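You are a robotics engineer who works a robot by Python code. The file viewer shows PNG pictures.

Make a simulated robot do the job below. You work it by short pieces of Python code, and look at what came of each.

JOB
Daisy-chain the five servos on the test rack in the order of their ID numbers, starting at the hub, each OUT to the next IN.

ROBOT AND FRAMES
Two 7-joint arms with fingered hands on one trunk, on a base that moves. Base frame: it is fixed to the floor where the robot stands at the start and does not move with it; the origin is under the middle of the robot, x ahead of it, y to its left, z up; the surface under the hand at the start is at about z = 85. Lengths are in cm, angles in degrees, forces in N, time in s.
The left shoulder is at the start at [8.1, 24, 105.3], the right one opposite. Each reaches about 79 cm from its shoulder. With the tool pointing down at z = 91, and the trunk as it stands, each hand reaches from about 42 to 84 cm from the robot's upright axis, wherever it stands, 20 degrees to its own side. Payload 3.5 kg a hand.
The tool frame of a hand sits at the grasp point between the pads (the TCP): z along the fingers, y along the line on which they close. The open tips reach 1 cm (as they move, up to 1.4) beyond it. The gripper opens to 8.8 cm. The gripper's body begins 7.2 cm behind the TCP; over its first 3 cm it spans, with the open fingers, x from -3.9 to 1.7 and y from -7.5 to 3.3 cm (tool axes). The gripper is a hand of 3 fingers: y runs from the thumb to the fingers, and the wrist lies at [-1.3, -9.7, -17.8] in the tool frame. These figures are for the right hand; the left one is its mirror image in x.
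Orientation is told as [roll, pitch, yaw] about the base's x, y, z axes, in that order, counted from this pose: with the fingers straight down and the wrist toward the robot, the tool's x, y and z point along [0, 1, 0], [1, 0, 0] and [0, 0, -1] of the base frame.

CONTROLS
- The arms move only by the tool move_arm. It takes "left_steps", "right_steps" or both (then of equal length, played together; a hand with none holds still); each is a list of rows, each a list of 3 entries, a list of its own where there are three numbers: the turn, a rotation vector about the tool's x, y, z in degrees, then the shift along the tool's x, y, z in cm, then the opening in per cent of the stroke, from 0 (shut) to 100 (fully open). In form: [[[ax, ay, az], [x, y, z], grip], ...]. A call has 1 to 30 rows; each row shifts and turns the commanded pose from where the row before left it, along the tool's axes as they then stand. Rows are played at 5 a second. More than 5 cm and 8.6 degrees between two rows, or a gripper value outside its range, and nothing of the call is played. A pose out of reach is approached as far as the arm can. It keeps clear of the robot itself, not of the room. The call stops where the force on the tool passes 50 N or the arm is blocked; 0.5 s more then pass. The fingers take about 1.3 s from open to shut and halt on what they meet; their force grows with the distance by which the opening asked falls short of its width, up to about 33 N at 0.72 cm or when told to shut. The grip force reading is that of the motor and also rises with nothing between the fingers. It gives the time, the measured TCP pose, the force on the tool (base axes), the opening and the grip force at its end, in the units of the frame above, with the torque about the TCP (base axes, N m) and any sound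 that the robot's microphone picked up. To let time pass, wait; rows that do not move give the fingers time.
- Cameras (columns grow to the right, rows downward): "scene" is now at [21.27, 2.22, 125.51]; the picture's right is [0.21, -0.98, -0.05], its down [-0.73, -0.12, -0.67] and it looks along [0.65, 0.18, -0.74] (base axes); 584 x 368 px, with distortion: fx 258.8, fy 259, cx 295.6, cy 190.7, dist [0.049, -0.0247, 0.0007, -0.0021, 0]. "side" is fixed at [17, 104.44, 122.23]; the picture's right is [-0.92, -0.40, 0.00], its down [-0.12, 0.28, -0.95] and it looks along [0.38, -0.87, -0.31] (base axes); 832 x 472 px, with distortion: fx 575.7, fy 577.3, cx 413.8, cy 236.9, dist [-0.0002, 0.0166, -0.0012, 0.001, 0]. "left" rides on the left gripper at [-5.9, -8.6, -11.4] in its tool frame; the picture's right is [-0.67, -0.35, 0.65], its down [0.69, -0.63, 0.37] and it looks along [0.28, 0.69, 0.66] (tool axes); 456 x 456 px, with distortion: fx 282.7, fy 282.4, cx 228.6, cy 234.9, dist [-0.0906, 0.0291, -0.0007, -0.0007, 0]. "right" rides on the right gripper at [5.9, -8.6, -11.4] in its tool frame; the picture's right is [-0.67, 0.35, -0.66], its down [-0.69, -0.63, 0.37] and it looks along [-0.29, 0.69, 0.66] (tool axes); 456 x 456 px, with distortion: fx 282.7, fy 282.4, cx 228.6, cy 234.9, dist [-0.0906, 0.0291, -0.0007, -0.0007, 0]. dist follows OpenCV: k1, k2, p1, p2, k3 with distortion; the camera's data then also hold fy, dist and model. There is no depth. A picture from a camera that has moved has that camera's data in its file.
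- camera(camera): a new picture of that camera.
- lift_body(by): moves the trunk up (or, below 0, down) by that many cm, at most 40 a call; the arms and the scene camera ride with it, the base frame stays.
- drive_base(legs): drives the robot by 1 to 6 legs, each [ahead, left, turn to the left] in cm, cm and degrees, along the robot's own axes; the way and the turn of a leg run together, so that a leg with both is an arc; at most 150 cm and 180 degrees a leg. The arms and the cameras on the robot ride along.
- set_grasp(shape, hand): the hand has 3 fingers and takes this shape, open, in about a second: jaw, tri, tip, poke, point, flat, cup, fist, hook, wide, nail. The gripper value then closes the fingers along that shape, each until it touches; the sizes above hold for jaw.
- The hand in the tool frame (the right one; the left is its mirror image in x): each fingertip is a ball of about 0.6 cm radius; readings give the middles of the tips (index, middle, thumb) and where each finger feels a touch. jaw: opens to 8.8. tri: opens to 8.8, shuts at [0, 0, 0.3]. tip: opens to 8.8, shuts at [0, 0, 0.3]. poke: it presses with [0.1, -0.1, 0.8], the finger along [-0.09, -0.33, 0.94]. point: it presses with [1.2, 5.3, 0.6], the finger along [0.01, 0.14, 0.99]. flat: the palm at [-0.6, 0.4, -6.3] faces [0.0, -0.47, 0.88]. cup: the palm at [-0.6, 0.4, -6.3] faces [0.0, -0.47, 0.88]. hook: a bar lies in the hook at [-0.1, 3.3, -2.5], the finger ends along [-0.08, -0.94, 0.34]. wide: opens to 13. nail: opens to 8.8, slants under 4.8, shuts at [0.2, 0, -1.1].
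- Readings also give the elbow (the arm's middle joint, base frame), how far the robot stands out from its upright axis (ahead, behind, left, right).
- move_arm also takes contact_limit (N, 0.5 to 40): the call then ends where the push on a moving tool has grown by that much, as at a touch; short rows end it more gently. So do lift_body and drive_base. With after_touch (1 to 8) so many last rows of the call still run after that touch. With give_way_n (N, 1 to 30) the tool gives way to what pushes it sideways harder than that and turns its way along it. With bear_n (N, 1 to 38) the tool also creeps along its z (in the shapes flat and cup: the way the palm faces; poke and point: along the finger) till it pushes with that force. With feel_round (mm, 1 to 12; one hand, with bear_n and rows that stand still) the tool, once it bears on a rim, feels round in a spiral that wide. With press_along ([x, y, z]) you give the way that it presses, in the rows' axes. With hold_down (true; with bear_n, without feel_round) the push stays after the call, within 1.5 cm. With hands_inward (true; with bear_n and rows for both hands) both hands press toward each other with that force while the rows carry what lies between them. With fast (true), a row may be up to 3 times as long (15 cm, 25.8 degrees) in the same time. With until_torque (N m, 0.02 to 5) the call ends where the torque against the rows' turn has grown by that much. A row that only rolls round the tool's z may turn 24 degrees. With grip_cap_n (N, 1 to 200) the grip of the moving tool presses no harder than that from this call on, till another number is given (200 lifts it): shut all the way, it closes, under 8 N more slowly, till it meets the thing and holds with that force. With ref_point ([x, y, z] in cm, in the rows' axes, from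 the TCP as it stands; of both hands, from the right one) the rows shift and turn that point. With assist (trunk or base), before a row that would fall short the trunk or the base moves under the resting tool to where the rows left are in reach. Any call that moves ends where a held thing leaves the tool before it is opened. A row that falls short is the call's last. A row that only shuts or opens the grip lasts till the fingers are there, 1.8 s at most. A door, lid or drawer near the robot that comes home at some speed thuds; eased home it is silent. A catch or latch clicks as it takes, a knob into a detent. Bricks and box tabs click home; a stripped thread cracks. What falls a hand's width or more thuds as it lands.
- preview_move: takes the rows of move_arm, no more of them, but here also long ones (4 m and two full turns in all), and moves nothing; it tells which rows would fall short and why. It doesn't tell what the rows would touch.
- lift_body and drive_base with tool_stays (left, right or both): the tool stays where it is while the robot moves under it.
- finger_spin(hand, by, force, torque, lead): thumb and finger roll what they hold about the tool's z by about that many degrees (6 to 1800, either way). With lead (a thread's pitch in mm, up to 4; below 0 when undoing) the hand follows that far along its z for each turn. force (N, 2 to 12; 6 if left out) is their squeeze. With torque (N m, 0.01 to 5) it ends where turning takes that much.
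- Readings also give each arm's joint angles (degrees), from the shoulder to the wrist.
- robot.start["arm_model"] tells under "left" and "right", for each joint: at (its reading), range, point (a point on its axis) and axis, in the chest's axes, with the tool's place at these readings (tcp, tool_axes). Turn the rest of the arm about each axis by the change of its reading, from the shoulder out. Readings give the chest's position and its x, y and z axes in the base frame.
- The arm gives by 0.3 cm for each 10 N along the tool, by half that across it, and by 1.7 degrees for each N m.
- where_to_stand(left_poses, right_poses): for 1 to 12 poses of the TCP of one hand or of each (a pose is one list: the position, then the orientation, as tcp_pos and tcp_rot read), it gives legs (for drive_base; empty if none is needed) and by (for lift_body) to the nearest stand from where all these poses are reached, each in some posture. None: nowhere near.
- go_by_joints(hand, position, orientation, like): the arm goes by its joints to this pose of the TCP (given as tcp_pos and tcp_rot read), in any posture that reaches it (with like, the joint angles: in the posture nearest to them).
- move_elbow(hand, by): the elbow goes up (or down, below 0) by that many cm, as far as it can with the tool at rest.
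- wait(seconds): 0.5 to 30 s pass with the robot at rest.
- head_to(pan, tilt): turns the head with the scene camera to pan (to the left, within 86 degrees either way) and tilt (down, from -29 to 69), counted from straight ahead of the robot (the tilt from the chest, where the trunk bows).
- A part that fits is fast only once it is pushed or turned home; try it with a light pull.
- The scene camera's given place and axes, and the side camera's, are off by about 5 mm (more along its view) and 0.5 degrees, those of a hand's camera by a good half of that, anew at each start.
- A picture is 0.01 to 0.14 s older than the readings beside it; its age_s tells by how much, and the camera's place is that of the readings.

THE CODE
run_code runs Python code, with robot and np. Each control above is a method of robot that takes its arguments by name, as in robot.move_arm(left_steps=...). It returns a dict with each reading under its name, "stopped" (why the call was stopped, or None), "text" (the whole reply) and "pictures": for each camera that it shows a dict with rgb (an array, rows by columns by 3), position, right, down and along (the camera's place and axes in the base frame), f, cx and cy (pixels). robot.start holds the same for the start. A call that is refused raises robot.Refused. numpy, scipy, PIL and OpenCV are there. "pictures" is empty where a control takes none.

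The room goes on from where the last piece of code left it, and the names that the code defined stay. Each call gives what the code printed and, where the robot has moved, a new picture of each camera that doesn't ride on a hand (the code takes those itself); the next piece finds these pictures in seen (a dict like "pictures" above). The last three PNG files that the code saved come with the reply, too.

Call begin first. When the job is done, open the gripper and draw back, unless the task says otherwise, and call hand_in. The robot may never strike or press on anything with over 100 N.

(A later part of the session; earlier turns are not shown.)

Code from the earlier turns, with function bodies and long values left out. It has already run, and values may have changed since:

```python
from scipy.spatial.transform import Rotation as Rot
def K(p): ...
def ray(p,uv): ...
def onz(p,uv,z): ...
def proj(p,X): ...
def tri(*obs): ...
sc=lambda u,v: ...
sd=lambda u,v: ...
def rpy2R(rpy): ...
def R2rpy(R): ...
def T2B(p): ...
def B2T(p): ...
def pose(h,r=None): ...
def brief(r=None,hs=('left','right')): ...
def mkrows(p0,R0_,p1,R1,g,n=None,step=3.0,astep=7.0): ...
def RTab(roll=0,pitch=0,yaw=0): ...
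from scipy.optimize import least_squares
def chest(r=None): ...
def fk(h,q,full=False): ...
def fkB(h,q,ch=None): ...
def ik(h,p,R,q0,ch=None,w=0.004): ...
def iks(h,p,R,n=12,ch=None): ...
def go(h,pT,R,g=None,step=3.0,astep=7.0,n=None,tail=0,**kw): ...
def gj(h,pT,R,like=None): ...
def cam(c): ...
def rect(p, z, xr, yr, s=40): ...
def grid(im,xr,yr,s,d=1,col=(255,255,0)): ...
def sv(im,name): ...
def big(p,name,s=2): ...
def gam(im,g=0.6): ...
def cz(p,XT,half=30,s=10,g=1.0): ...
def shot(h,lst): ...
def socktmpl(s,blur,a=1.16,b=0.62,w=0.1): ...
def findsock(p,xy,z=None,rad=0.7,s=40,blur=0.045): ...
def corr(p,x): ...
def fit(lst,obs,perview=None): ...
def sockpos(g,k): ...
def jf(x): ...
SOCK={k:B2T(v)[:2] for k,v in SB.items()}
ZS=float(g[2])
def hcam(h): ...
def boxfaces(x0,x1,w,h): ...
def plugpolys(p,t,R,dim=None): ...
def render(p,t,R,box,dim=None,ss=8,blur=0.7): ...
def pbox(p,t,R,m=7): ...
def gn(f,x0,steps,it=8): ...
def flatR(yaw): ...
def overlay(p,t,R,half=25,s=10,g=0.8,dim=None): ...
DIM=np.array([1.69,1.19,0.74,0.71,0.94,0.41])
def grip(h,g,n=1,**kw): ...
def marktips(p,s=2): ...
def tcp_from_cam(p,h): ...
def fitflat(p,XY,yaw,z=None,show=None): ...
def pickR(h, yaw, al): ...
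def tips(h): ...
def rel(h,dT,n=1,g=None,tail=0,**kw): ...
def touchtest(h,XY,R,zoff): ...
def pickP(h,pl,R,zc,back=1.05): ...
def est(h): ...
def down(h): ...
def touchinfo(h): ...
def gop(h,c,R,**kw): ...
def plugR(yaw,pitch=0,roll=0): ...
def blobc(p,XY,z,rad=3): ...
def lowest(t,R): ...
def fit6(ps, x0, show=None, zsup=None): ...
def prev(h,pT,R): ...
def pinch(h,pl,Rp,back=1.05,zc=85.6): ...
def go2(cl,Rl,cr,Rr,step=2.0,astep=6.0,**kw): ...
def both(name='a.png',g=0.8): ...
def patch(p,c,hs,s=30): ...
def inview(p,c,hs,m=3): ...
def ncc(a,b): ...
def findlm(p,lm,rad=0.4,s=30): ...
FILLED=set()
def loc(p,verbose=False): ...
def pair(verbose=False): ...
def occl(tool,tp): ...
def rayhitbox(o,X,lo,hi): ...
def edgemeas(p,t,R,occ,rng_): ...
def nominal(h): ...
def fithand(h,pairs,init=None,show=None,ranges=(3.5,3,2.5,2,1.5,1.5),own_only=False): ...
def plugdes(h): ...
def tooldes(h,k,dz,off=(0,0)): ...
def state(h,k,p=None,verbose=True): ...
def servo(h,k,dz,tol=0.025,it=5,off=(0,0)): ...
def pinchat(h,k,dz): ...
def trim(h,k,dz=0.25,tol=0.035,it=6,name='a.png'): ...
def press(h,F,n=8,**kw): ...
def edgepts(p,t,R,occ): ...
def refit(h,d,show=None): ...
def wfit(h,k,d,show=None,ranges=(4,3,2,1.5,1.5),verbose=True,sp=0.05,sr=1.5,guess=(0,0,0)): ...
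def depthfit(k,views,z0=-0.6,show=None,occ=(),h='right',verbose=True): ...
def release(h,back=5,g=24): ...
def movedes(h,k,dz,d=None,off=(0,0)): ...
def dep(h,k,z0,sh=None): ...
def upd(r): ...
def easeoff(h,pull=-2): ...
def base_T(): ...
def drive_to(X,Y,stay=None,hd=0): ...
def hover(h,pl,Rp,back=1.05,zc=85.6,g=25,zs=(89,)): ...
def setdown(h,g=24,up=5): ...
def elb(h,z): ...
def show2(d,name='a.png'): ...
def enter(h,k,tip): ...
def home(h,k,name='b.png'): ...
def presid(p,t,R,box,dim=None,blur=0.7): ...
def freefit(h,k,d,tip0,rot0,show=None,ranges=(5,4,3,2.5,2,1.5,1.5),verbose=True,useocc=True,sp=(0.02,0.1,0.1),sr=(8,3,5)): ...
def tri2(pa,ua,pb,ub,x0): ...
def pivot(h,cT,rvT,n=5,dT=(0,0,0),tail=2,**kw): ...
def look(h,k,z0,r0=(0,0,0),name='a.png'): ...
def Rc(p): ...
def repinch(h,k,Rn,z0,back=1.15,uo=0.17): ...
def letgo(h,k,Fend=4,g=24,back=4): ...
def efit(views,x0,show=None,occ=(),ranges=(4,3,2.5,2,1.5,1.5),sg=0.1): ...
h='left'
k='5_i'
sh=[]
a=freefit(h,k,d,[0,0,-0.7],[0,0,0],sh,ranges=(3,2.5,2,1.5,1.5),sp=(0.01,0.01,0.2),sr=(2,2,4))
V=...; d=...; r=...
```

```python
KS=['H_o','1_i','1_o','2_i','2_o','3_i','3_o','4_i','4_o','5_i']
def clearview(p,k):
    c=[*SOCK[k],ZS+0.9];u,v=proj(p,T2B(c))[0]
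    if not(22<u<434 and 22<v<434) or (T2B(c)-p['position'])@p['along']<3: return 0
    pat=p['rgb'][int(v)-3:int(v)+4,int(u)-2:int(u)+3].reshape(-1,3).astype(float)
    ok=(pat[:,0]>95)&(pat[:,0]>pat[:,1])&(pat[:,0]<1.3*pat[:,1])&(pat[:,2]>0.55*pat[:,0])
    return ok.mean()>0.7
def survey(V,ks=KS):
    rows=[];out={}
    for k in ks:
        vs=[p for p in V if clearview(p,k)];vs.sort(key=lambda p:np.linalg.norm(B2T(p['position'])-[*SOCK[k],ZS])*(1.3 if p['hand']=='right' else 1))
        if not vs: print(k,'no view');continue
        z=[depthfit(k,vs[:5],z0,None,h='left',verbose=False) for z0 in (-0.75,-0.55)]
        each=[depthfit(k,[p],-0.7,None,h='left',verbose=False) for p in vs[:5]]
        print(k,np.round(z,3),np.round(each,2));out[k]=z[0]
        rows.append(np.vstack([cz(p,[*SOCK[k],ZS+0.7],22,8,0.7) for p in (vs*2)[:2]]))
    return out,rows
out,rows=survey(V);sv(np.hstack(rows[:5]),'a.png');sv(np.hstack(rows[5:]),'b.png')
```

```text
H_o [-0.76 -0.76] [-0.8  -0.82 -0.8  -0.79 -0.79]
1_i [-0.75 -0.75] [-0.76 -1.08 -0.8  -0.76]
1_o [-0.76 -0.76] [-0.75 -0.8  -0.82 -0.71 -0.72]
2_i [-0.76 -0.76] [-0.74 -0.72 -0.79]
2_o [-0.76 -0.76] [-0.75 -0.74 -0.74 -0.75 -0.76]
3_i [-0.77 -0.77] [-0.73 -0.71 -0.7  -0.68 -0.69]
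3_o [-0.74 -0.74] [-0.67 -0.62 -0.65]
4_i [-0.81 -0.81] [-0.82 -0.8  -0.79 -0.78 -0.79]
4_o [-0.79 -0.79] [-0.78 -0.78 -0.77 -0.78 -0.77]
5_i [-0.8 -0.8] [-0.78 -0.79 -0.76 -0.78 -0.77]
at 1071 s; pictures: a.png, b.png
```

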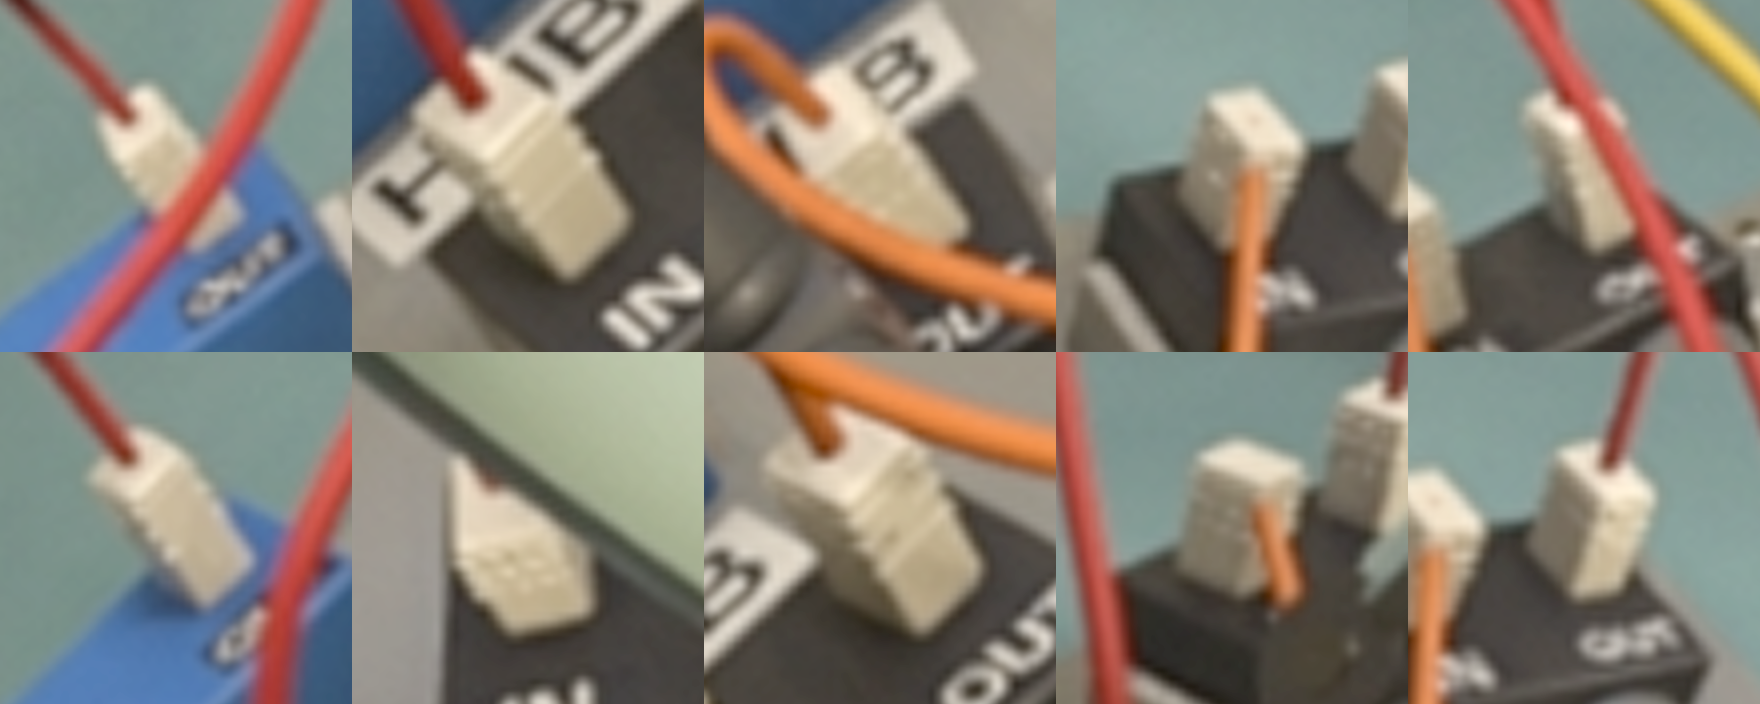

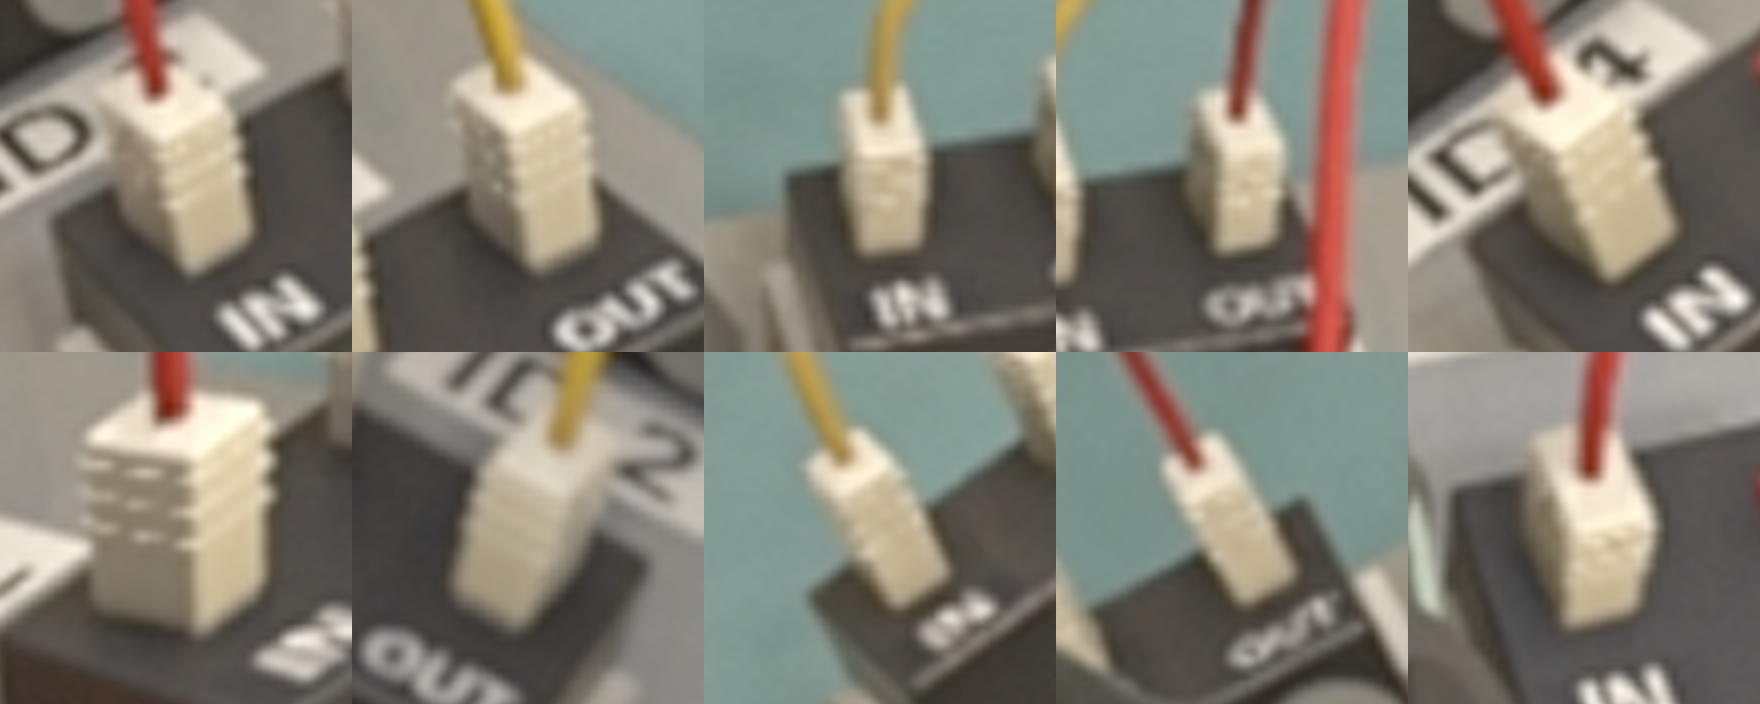

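```python
def mvfit(k,vs,z0=-0.72,show=None):
    n=len(vs);x=np.r_[0,0,z0,0,0,0,np.zeros(3*n)];Rd=plugdes('left')
    def wp(x,i):
        R=Rot.from_rotvec(np.radians(T2B(x[3:6]))).as_matrix()@Rd
        return T2B([SOCK[k][0]+x[0],SOCK[k][1]+x[1],ZS+x[2]])-R[:,0]*DIM[3]+x[6+3*i:9+3*i],R
    for rg_ in (2.5,2,1.5,1.2,1.2):
        M=[edgemeas(p,*wp(x,i),(),rg_) for i,p in enumerate(vs)]
        def f(x):
            o=np.concatenate([((proj(p,m[0]@wp(x,i)[1].T+wp(x,i)[0])-m[1])*m[2]).sum(1)*m[3]/0.35 for i,(p,m) in enumerate(zip(vs,M)) if m]);o=np.sign(o)*np.sqrt(2*(np.sqrt(1+o*o)-1))
            return np.concatenate([o,x[6:]/0.02*3,x[:2]/0.01*3,x[3:6]/2])
        x=least_squares(f,x,x_scale=[.03]*3+[1]*3+[.03]*(3*n)).x
    if show is not None: show+=[overlay(p,*wp(x,i),22,8,0.7) for i,p in enumerate(vs)]
    return x[:6]
def bestviews(V,k,n=6):
    vs=[p for p in V if clearview(p,k)];vs.sort(key=lambda p:np.linalg.norm(B2T(p['position'])-[*SOCK[k],ZS])*(1.3 if p['hand']=='right' else 1));return vs[:n]
for k in KS:
    sh=[];vs=bestviews(V,k);print(k,len(vs),mvfit(k,vs,show=sh))
    if k=='3_o': sv(np.hstack(sh),'a.png')
    if k=='3_i': sv(np.hstack(sh[:5]),'b.png')
```

```text
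H_o 6 [-0.    0.   -0.76  0.42 -1.98 -2.68]
1_i 4 [ 0.    0.   -0.72  0.04 -2.15  2.59]
1_o 6 [ 0.   -0.   -0.75 -1.08 -1.37  1.65]
2_i 3 [ 0.   -0.   -0.76  1.65 -1.66  4.04]
2_o 6 [ 0.   -0.   -0.75  0.33 -0.52 -1.77]
3_i 5 [ 0.   -0.   -0.77  0.59  1.64  2.47]
3_o 3 [-0.   -0.   -0.73  0.35  2.3  -4.45]
4_i 6 [-0.   -0.   -0.77  0.72 -1.43 -4.62]
4_o 6 [ 0.    0.   -0.77  0.24 -1.39  0.81]
5_i 5 [ 0.    0.   -0.79  0.3  -0.36  2.11]
at 1071 s; pictures: b.png, a.png
```

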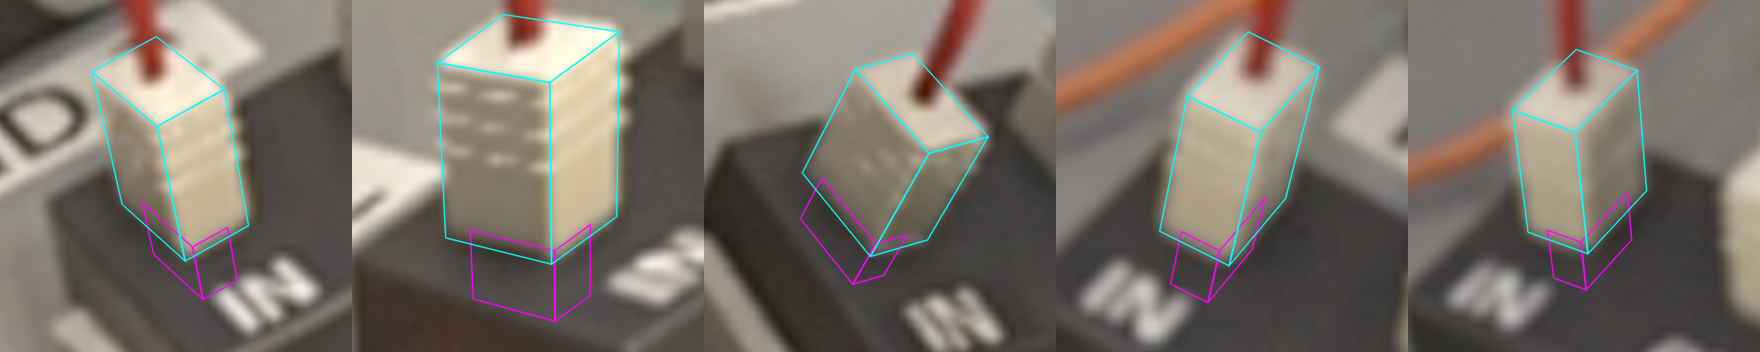

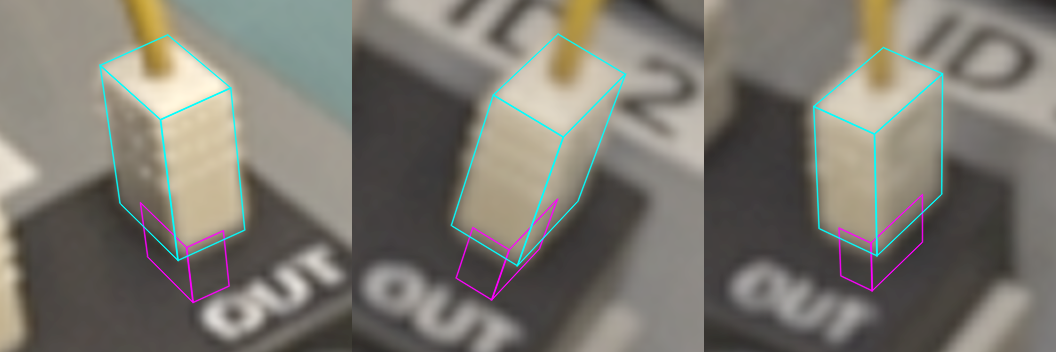

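```python
h='right';k='3_o';Rn_=RTab(42,0,0)
gop('left',[56,23,93.5],RTab(-35),step=1.5)
r=gop(h,[62.6,9.5,94.5],Rn_,step=1.2,g=24,contact_limit=3);print(r['stopped'])
r=gop(h,[62.6,12,92.3],Rn_,step=0.8,contact_limit=3);print(r['stopped'])
a,d=repinch(h,k,Rn_,-0.73,uo=0.22)
show2(d,'b.png')
```

```text
None
None
  pinch at [-0.1  -2.66  3.52]
  pinch at [ 0.16 -0.22  1.1 ]
  pinch at [-0.02 -0.29  1.15]
['right_touch: [[0.01, 0.41, -0.56], -, [-0.15, -0.68, -0.84]]'] [[0.3, 0.83, -1.01], [-0.67, -0.17, -4.87], [0.09, -1.2, -1.27]] 0.63 19.8 [1.02 0.07 2.  ]
[ 0.65 -0.4   0.74]
  freefit tip [0.002, 0.004, -0.715] rot [-0.76 -0.44 -2.59] res 0.22 n [61, 80] sh [ 0.   -0.02  0.01] pinch in plug [-1.23 -0.16  0.33]
at 1086 s; pictures: scene, side, a.png, b.png
```

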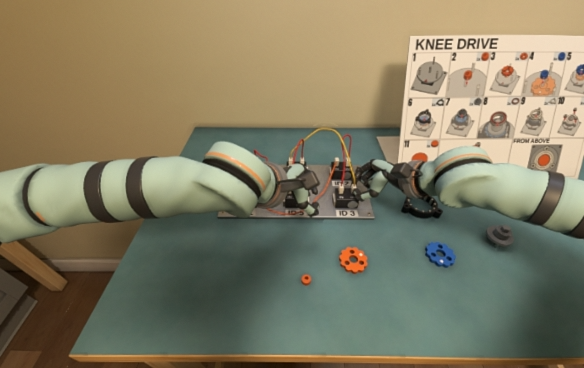

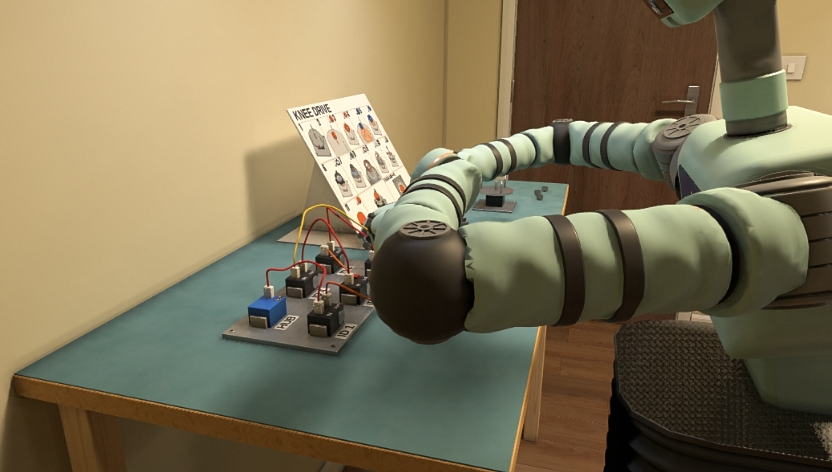

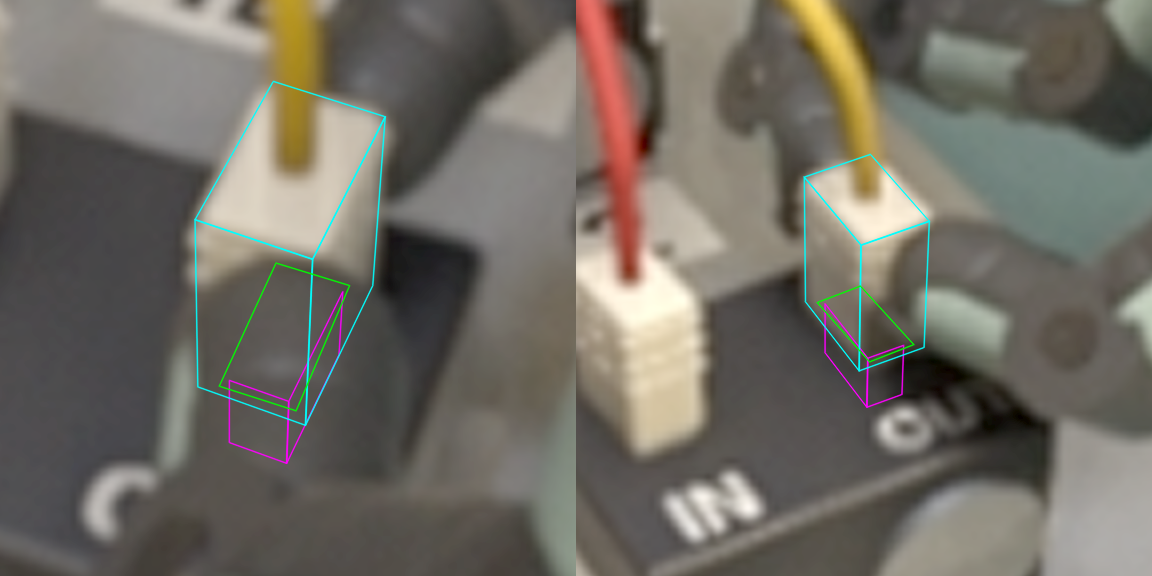

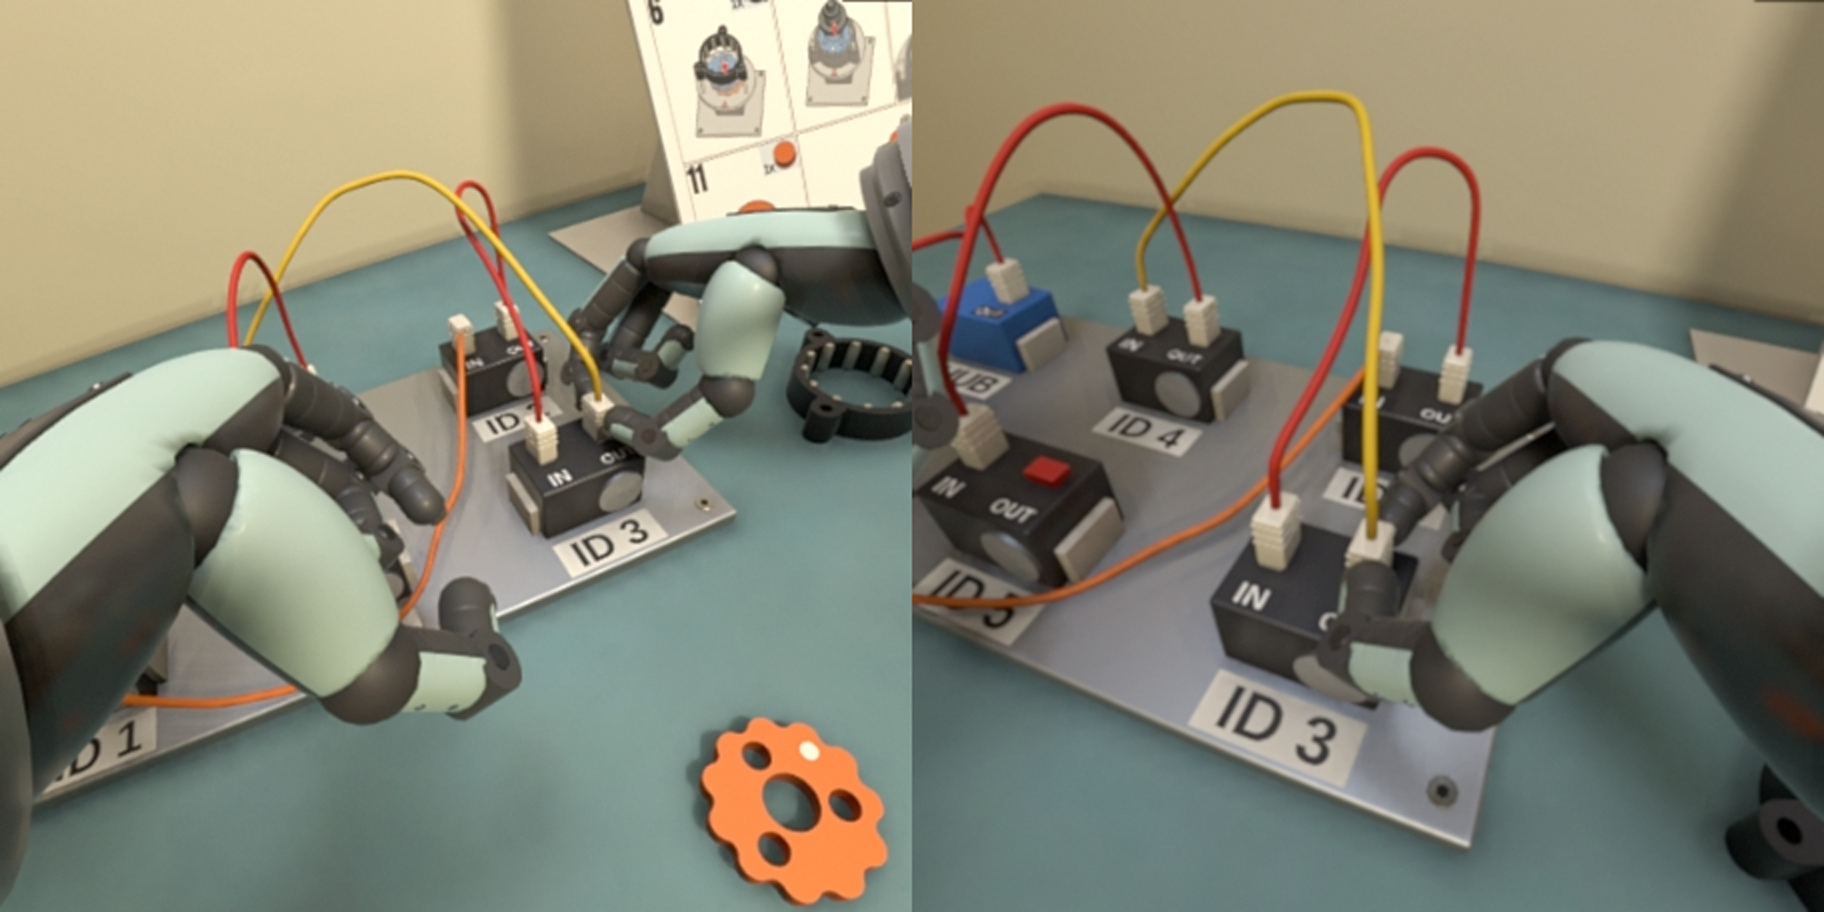

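```python
M=[SOCK[k][0],SOCK[k][1],ZS]
pivot(h,M,[0,0,2],n=2)
press(h,10,n=5);press(h,17,n=8);a,d=look(h,k,-0.76)
letgo(h,k,back=4)
d=pair(True);sh=[];a=freefit(h,k,d,[0,0,-0.7],[0,0,0],sh,ranges=(3,2.5,2,1.5,1.5),sp=(0.01,0.01,0.2),sr=(2,2,4));sv(np.hstack(sh),'a.png')
print(mvfit('3_i',[d['left'],d['right']]),mvfit('3_o',[d['left'],d['right']]))
r=go2([53,28,97],RTab(-35),[56,9,98],RTab(40),step=1.2,contact_limit=3)
```

```text
pivot F [ 0.03 -0.99  2.05] None
press 10 F [ 3.77 -2.8   9.5 ] gf 19.5 None []
press 17 F [ 4.61 -2.61 16.2 ] gf 19.8 None []
  freefit tip [0.002, 0.002, -0.785] rot [-0.77 -0.18 -6.52] res 0.26 n [59, 78] sh [ 0.01 -0.03  0.01] pinch in plug [-1.02 -0.14  0.22]
   unload [ 0.45 -1.65  6.81]
   unload [ 0.82 -1.57  7.15]
   unload [ 0.32 -2.69  5.63]
   unload [ 0.21 -1.1   3.63]
[] [[0.19, 1.64, -0.92], [-0.61, -0.4, -3.99], [0.22, -1.77, -1.15]] 2.06 0.1 [-0.28  0.14 -1.5 ]
loc 6 [ 0.02  0.03  0.02 -0.06  0.01 -0.06] rms px 0.04
loc 11 [-0.01 -0.06  0.07 -0.04  0.03  0.01] rms px 0.06
  freefit tip [-0.001, -0.002, -0.781] rot [-0.09 -0.81 -1.58] res 0.30 n [102, 101] sh [ 0.01 -0.01  0.01] pinch in plug [-3.63  0.18  2.99]
[ 0.   -0.   -0.77  0.5   1.93  4.18] [-0.   -0.   -0.79  0.07 -0.47 -1.83]
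at 1101 s; pictures: scene, side, a.png
```

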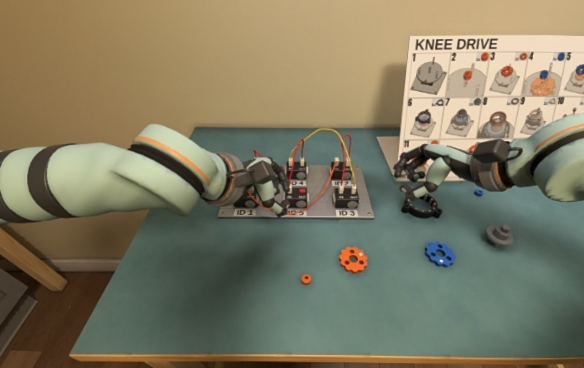

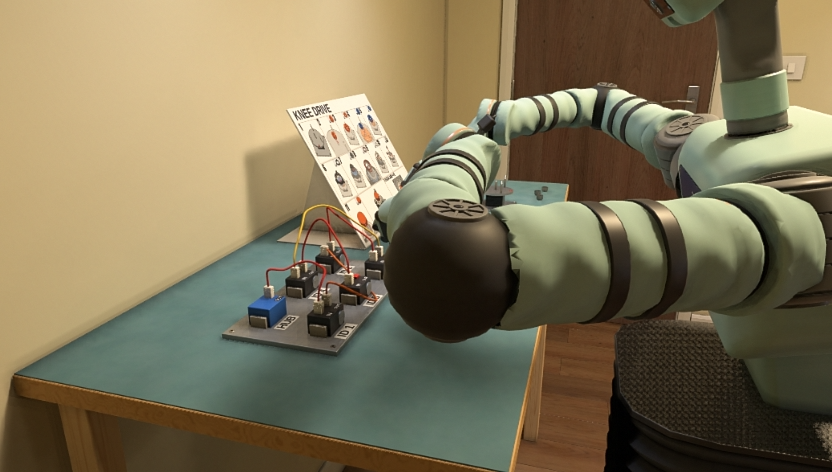

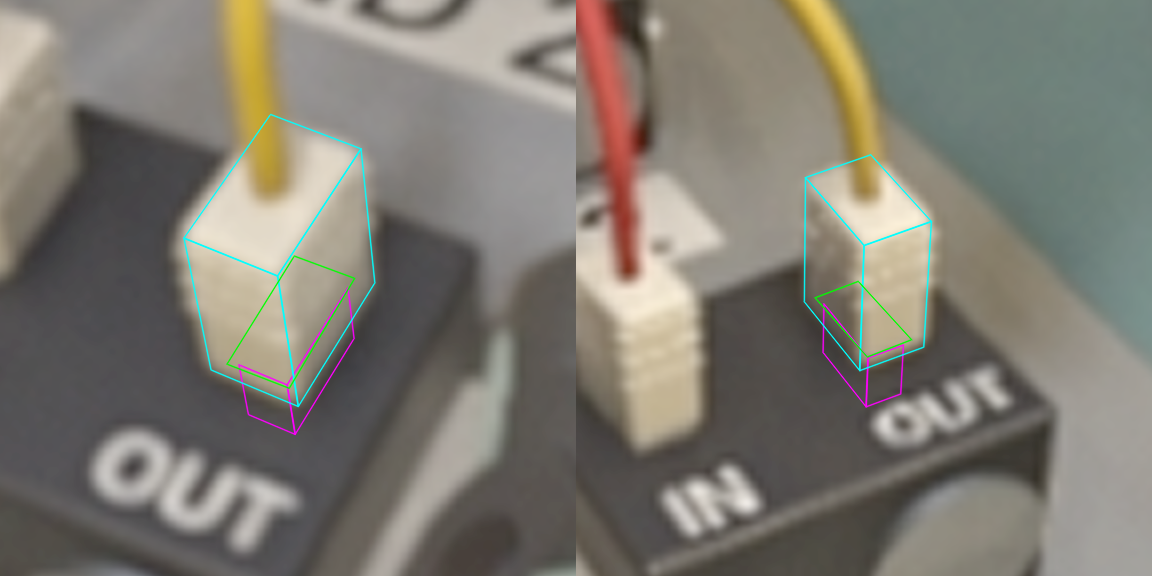

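```python
h='left';k='1_i';Rn_=RTab(-42,0,0)
r=go2([54,43,97],Rn_,[54,29,95],RTab(40),step=1.5,contact_limit=3)
r=gop(h,[62.6,43.5,94.5],Rn_,step=1.2,g=24,contact_limit=3);print(r['stopped']);d1=pair(True)
r=gop(h,[62.6,41,92.3],Rn_,step=0.8,contact_limit=3);print(r['stopped']);d=pair(True);show2(d,'b.png')
W=[d1['left'],d['left'],d['right']]
sh=[]
for kk in ('1_i','1_o','H_o'):
    vs=[p for p in W if clearview(p,kk)];print(kk,len(vs),mvfit(kk,vs,show=sh) if vs else None)
sv(np.hstack(sh[:5]),'a.png')
```

```text
None
loc 10 [-0.09  0.02  0.04 -0.04 -0.05  0.02] rms px 0.05
loc 3 [ 0.08  0.08  0.04 -0.03  0.03 -0.02] rms px 0.01
None
loc 12 [-0.07 -0.02  0.08 -0.03 -0.07  0.06] rms px 0.06
loc 3 [ 0.08  0.08  0.03 -0.03  0.02 -0.02] rms px 0.01
1_i 3 [-0.   -0.   -0.74  0.08 -1.42  0.96]
1_o 1 [-0.    0.   -0.59  0.93 -5.2   0.16]
H_o 3 [ 0.   -0.   -0.75 -0.15 -1.53 -1.98]
at 1117 s; pictures: scene, side, b.png, a.png
```

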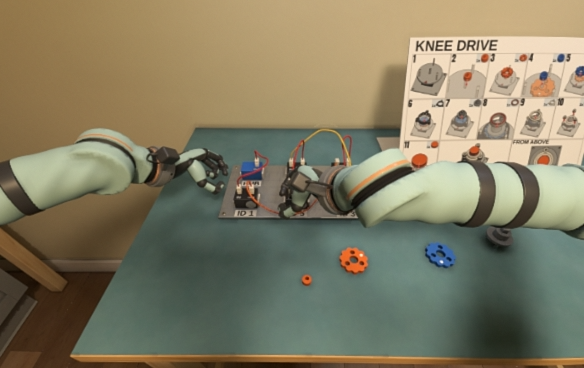

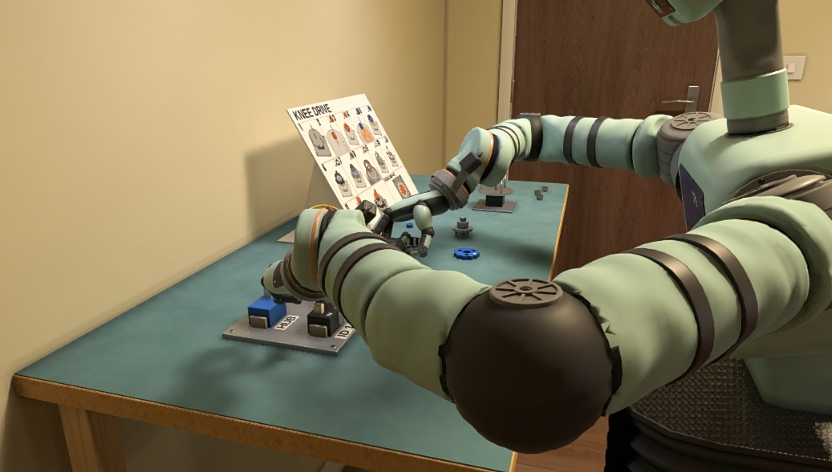

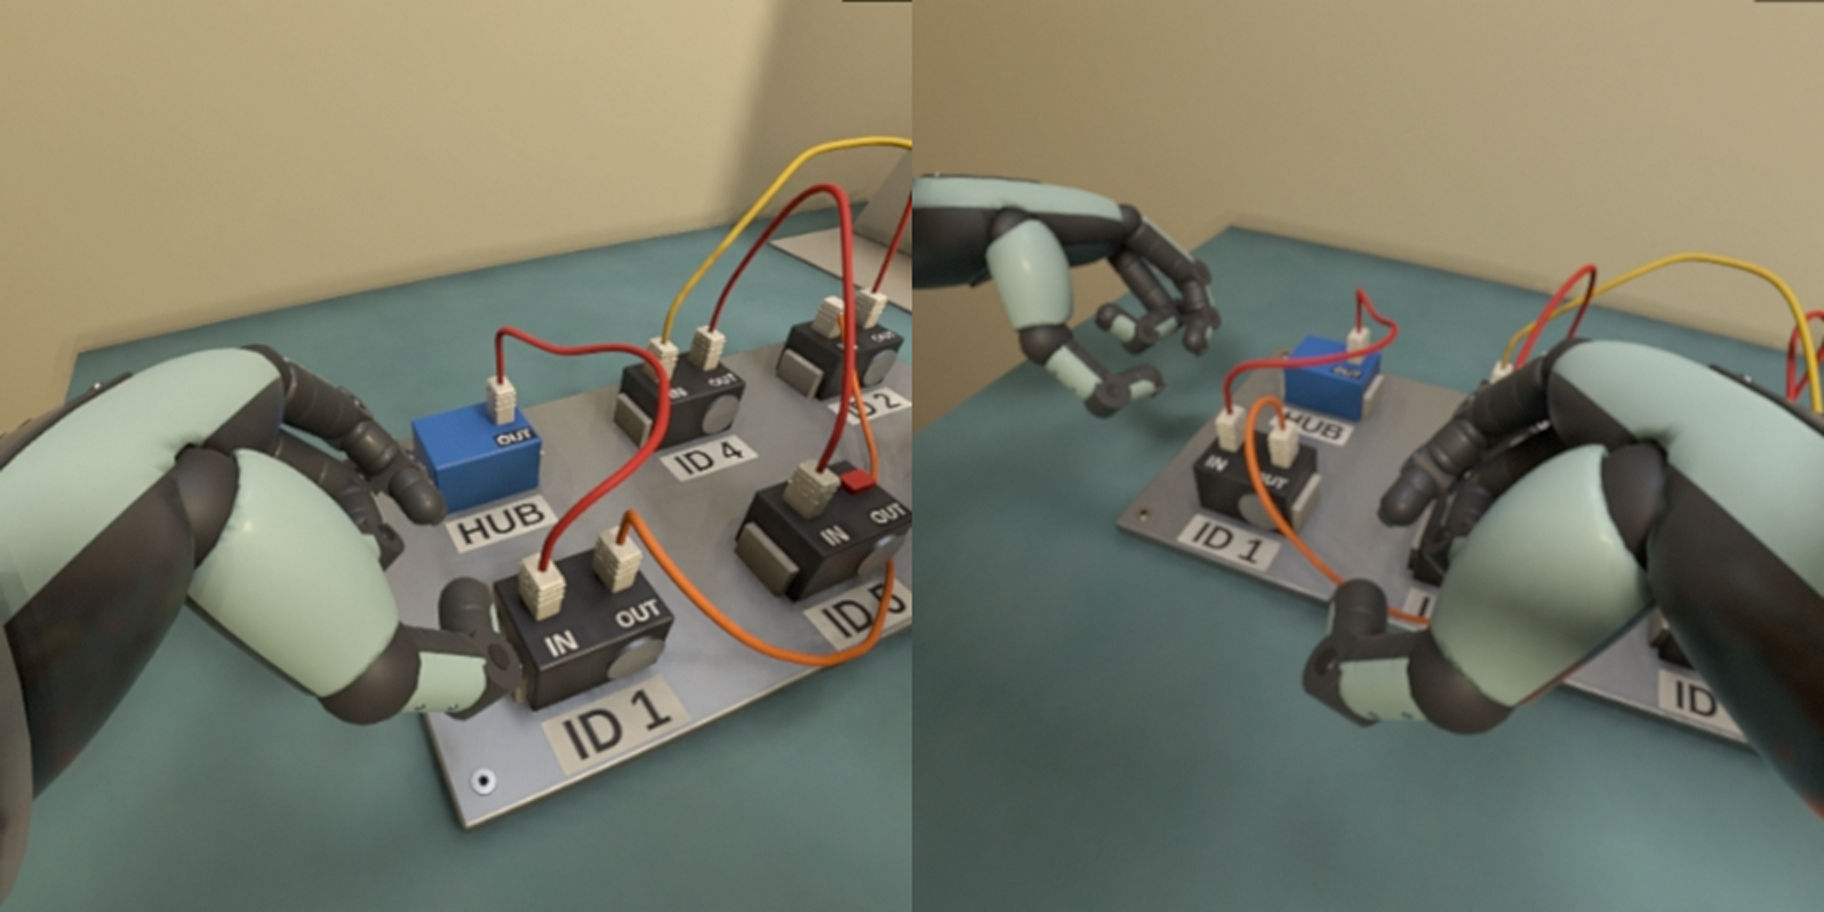

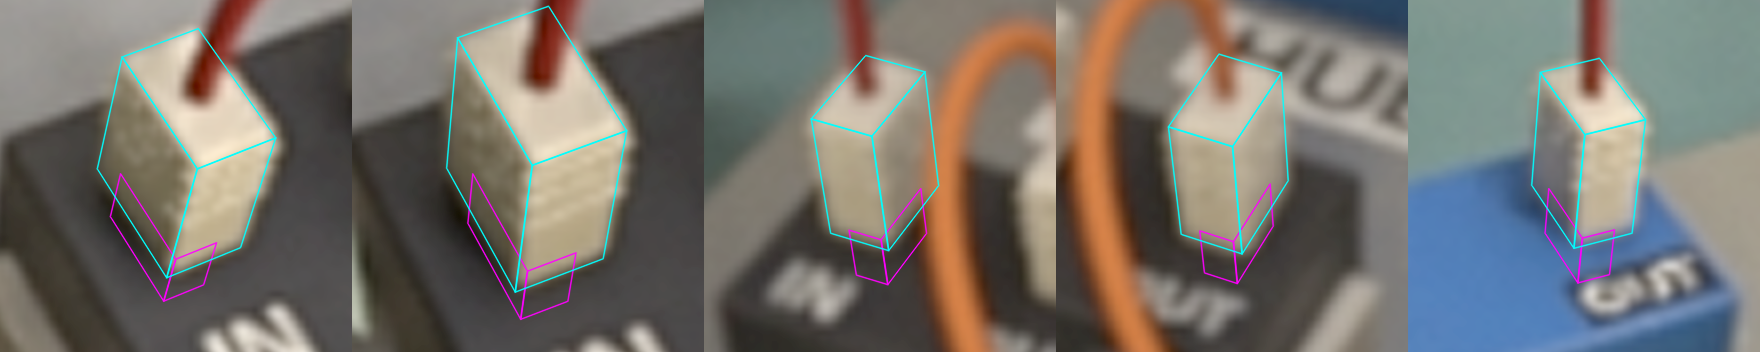

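```python
sh=[];print('1_o',mvfit('1_o',W,show=sh),mvfit('1_o',W+bestviews(V,'1_o',4)))
sv(np.hstack(sh+[cz(W[1],[*SOCK['1_o'],ZS+.7],22,8,0.7),cz(W[1],[*SOCK['1_i'],ZS+.7],22,8,0.7)]),'c.png')
a,d=repinch(h,k,Rn_,-0.74,uo=0.22)
if np.abs(a[1][:2]).max()<4:
    M=[SOCK[k][0],SOCK[k][1],ZS];pivot(h,M,[0,0,-a[1][2]*0.6],n=2)
    press(h,10,n=5);press(h,17,n=8);a,d=look(h,k,-0.76)
    letgo(h,k,back=4);d=pair(True);show2(d,'b.png')
    for kk in ('1_i','1_o','H_o'): print(kk,mvfit(kk,[d['left'],d['right']]))
```

```text
1_o [-0.   -0.   -0.75 -1.24 -1.27  0.22] [-0.   -0.   -0.75 -1.33 -1.37  0.78]
  pinch at [0.06 2.72 3.61]
  pinch at [0.04 0.25 1.15]
  pinch at [0.04 0.25 1.15]
['left_touch: [[-0.02, 0.46, -0.57], -, [-0.02, -0.82, -0.68]]'] [[-0.26, 0.69, -0.97], [0.68, -0.2, -4.96], [-0.24, -1.26, -1.08]] 0.47 20.3 [2.93 0.03 2.3 ]
[1.78 0.34 0.91]
  freefit tip [0.001, 0.001, -0.709] rot [1.4  0.01 3.83] res 0.27 n [57, 56] sh [0.   0.01 0.  ] pinch in plug [-1.17  0.21  0.18]
pivot F [ 2.95 -0.65  1.23] None
press 10 F [2.23 1.63 9.6 ] gf 19.5 None []
press 17 F [ 3.12  2.32 17.  ] gf 20.0 None []
  freefit tip [-0.012, 0.012, -0.784] rot [ 0.11 -0.77  3.68] res 0.32 n [61, 61] sh [0.01 0.01 0.02] pinch in plug [-0.94  0.26  0.19]
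   unload [2.6  1.03 7.82]
   unload [2.35 0.07 5.67]
   unload [ 2.61 -0.16  5.79]
   unload [0.5  0.48 5.29]
[] [[-0.21, 1.7, -0.99], [0.75, -0.36, -3.95], [-0.2, -1.73, -1.19]] 2.08 0.0 [-0.74  0.5  -0.2 ]
loc 13 [-0.03 -0.04  0.12 -0.01 -0.02  0.01] rms px 0.06
loc 3 [-0.03  0.03  0.05 -0.01 -0.02 -0.02] rms px 0.01
1_i [-0.   -0.   -0.81  0.61 -0.55 -0.73]
1_o [-0.   -0.   -0.75 -1.18 -1.19  0.41]
H_o [ 0.   -0.   -0.75 -0.15 -1.6  -1.53]
at 1138 s; pictures: scene, side, c.png, a.png, b.png
```

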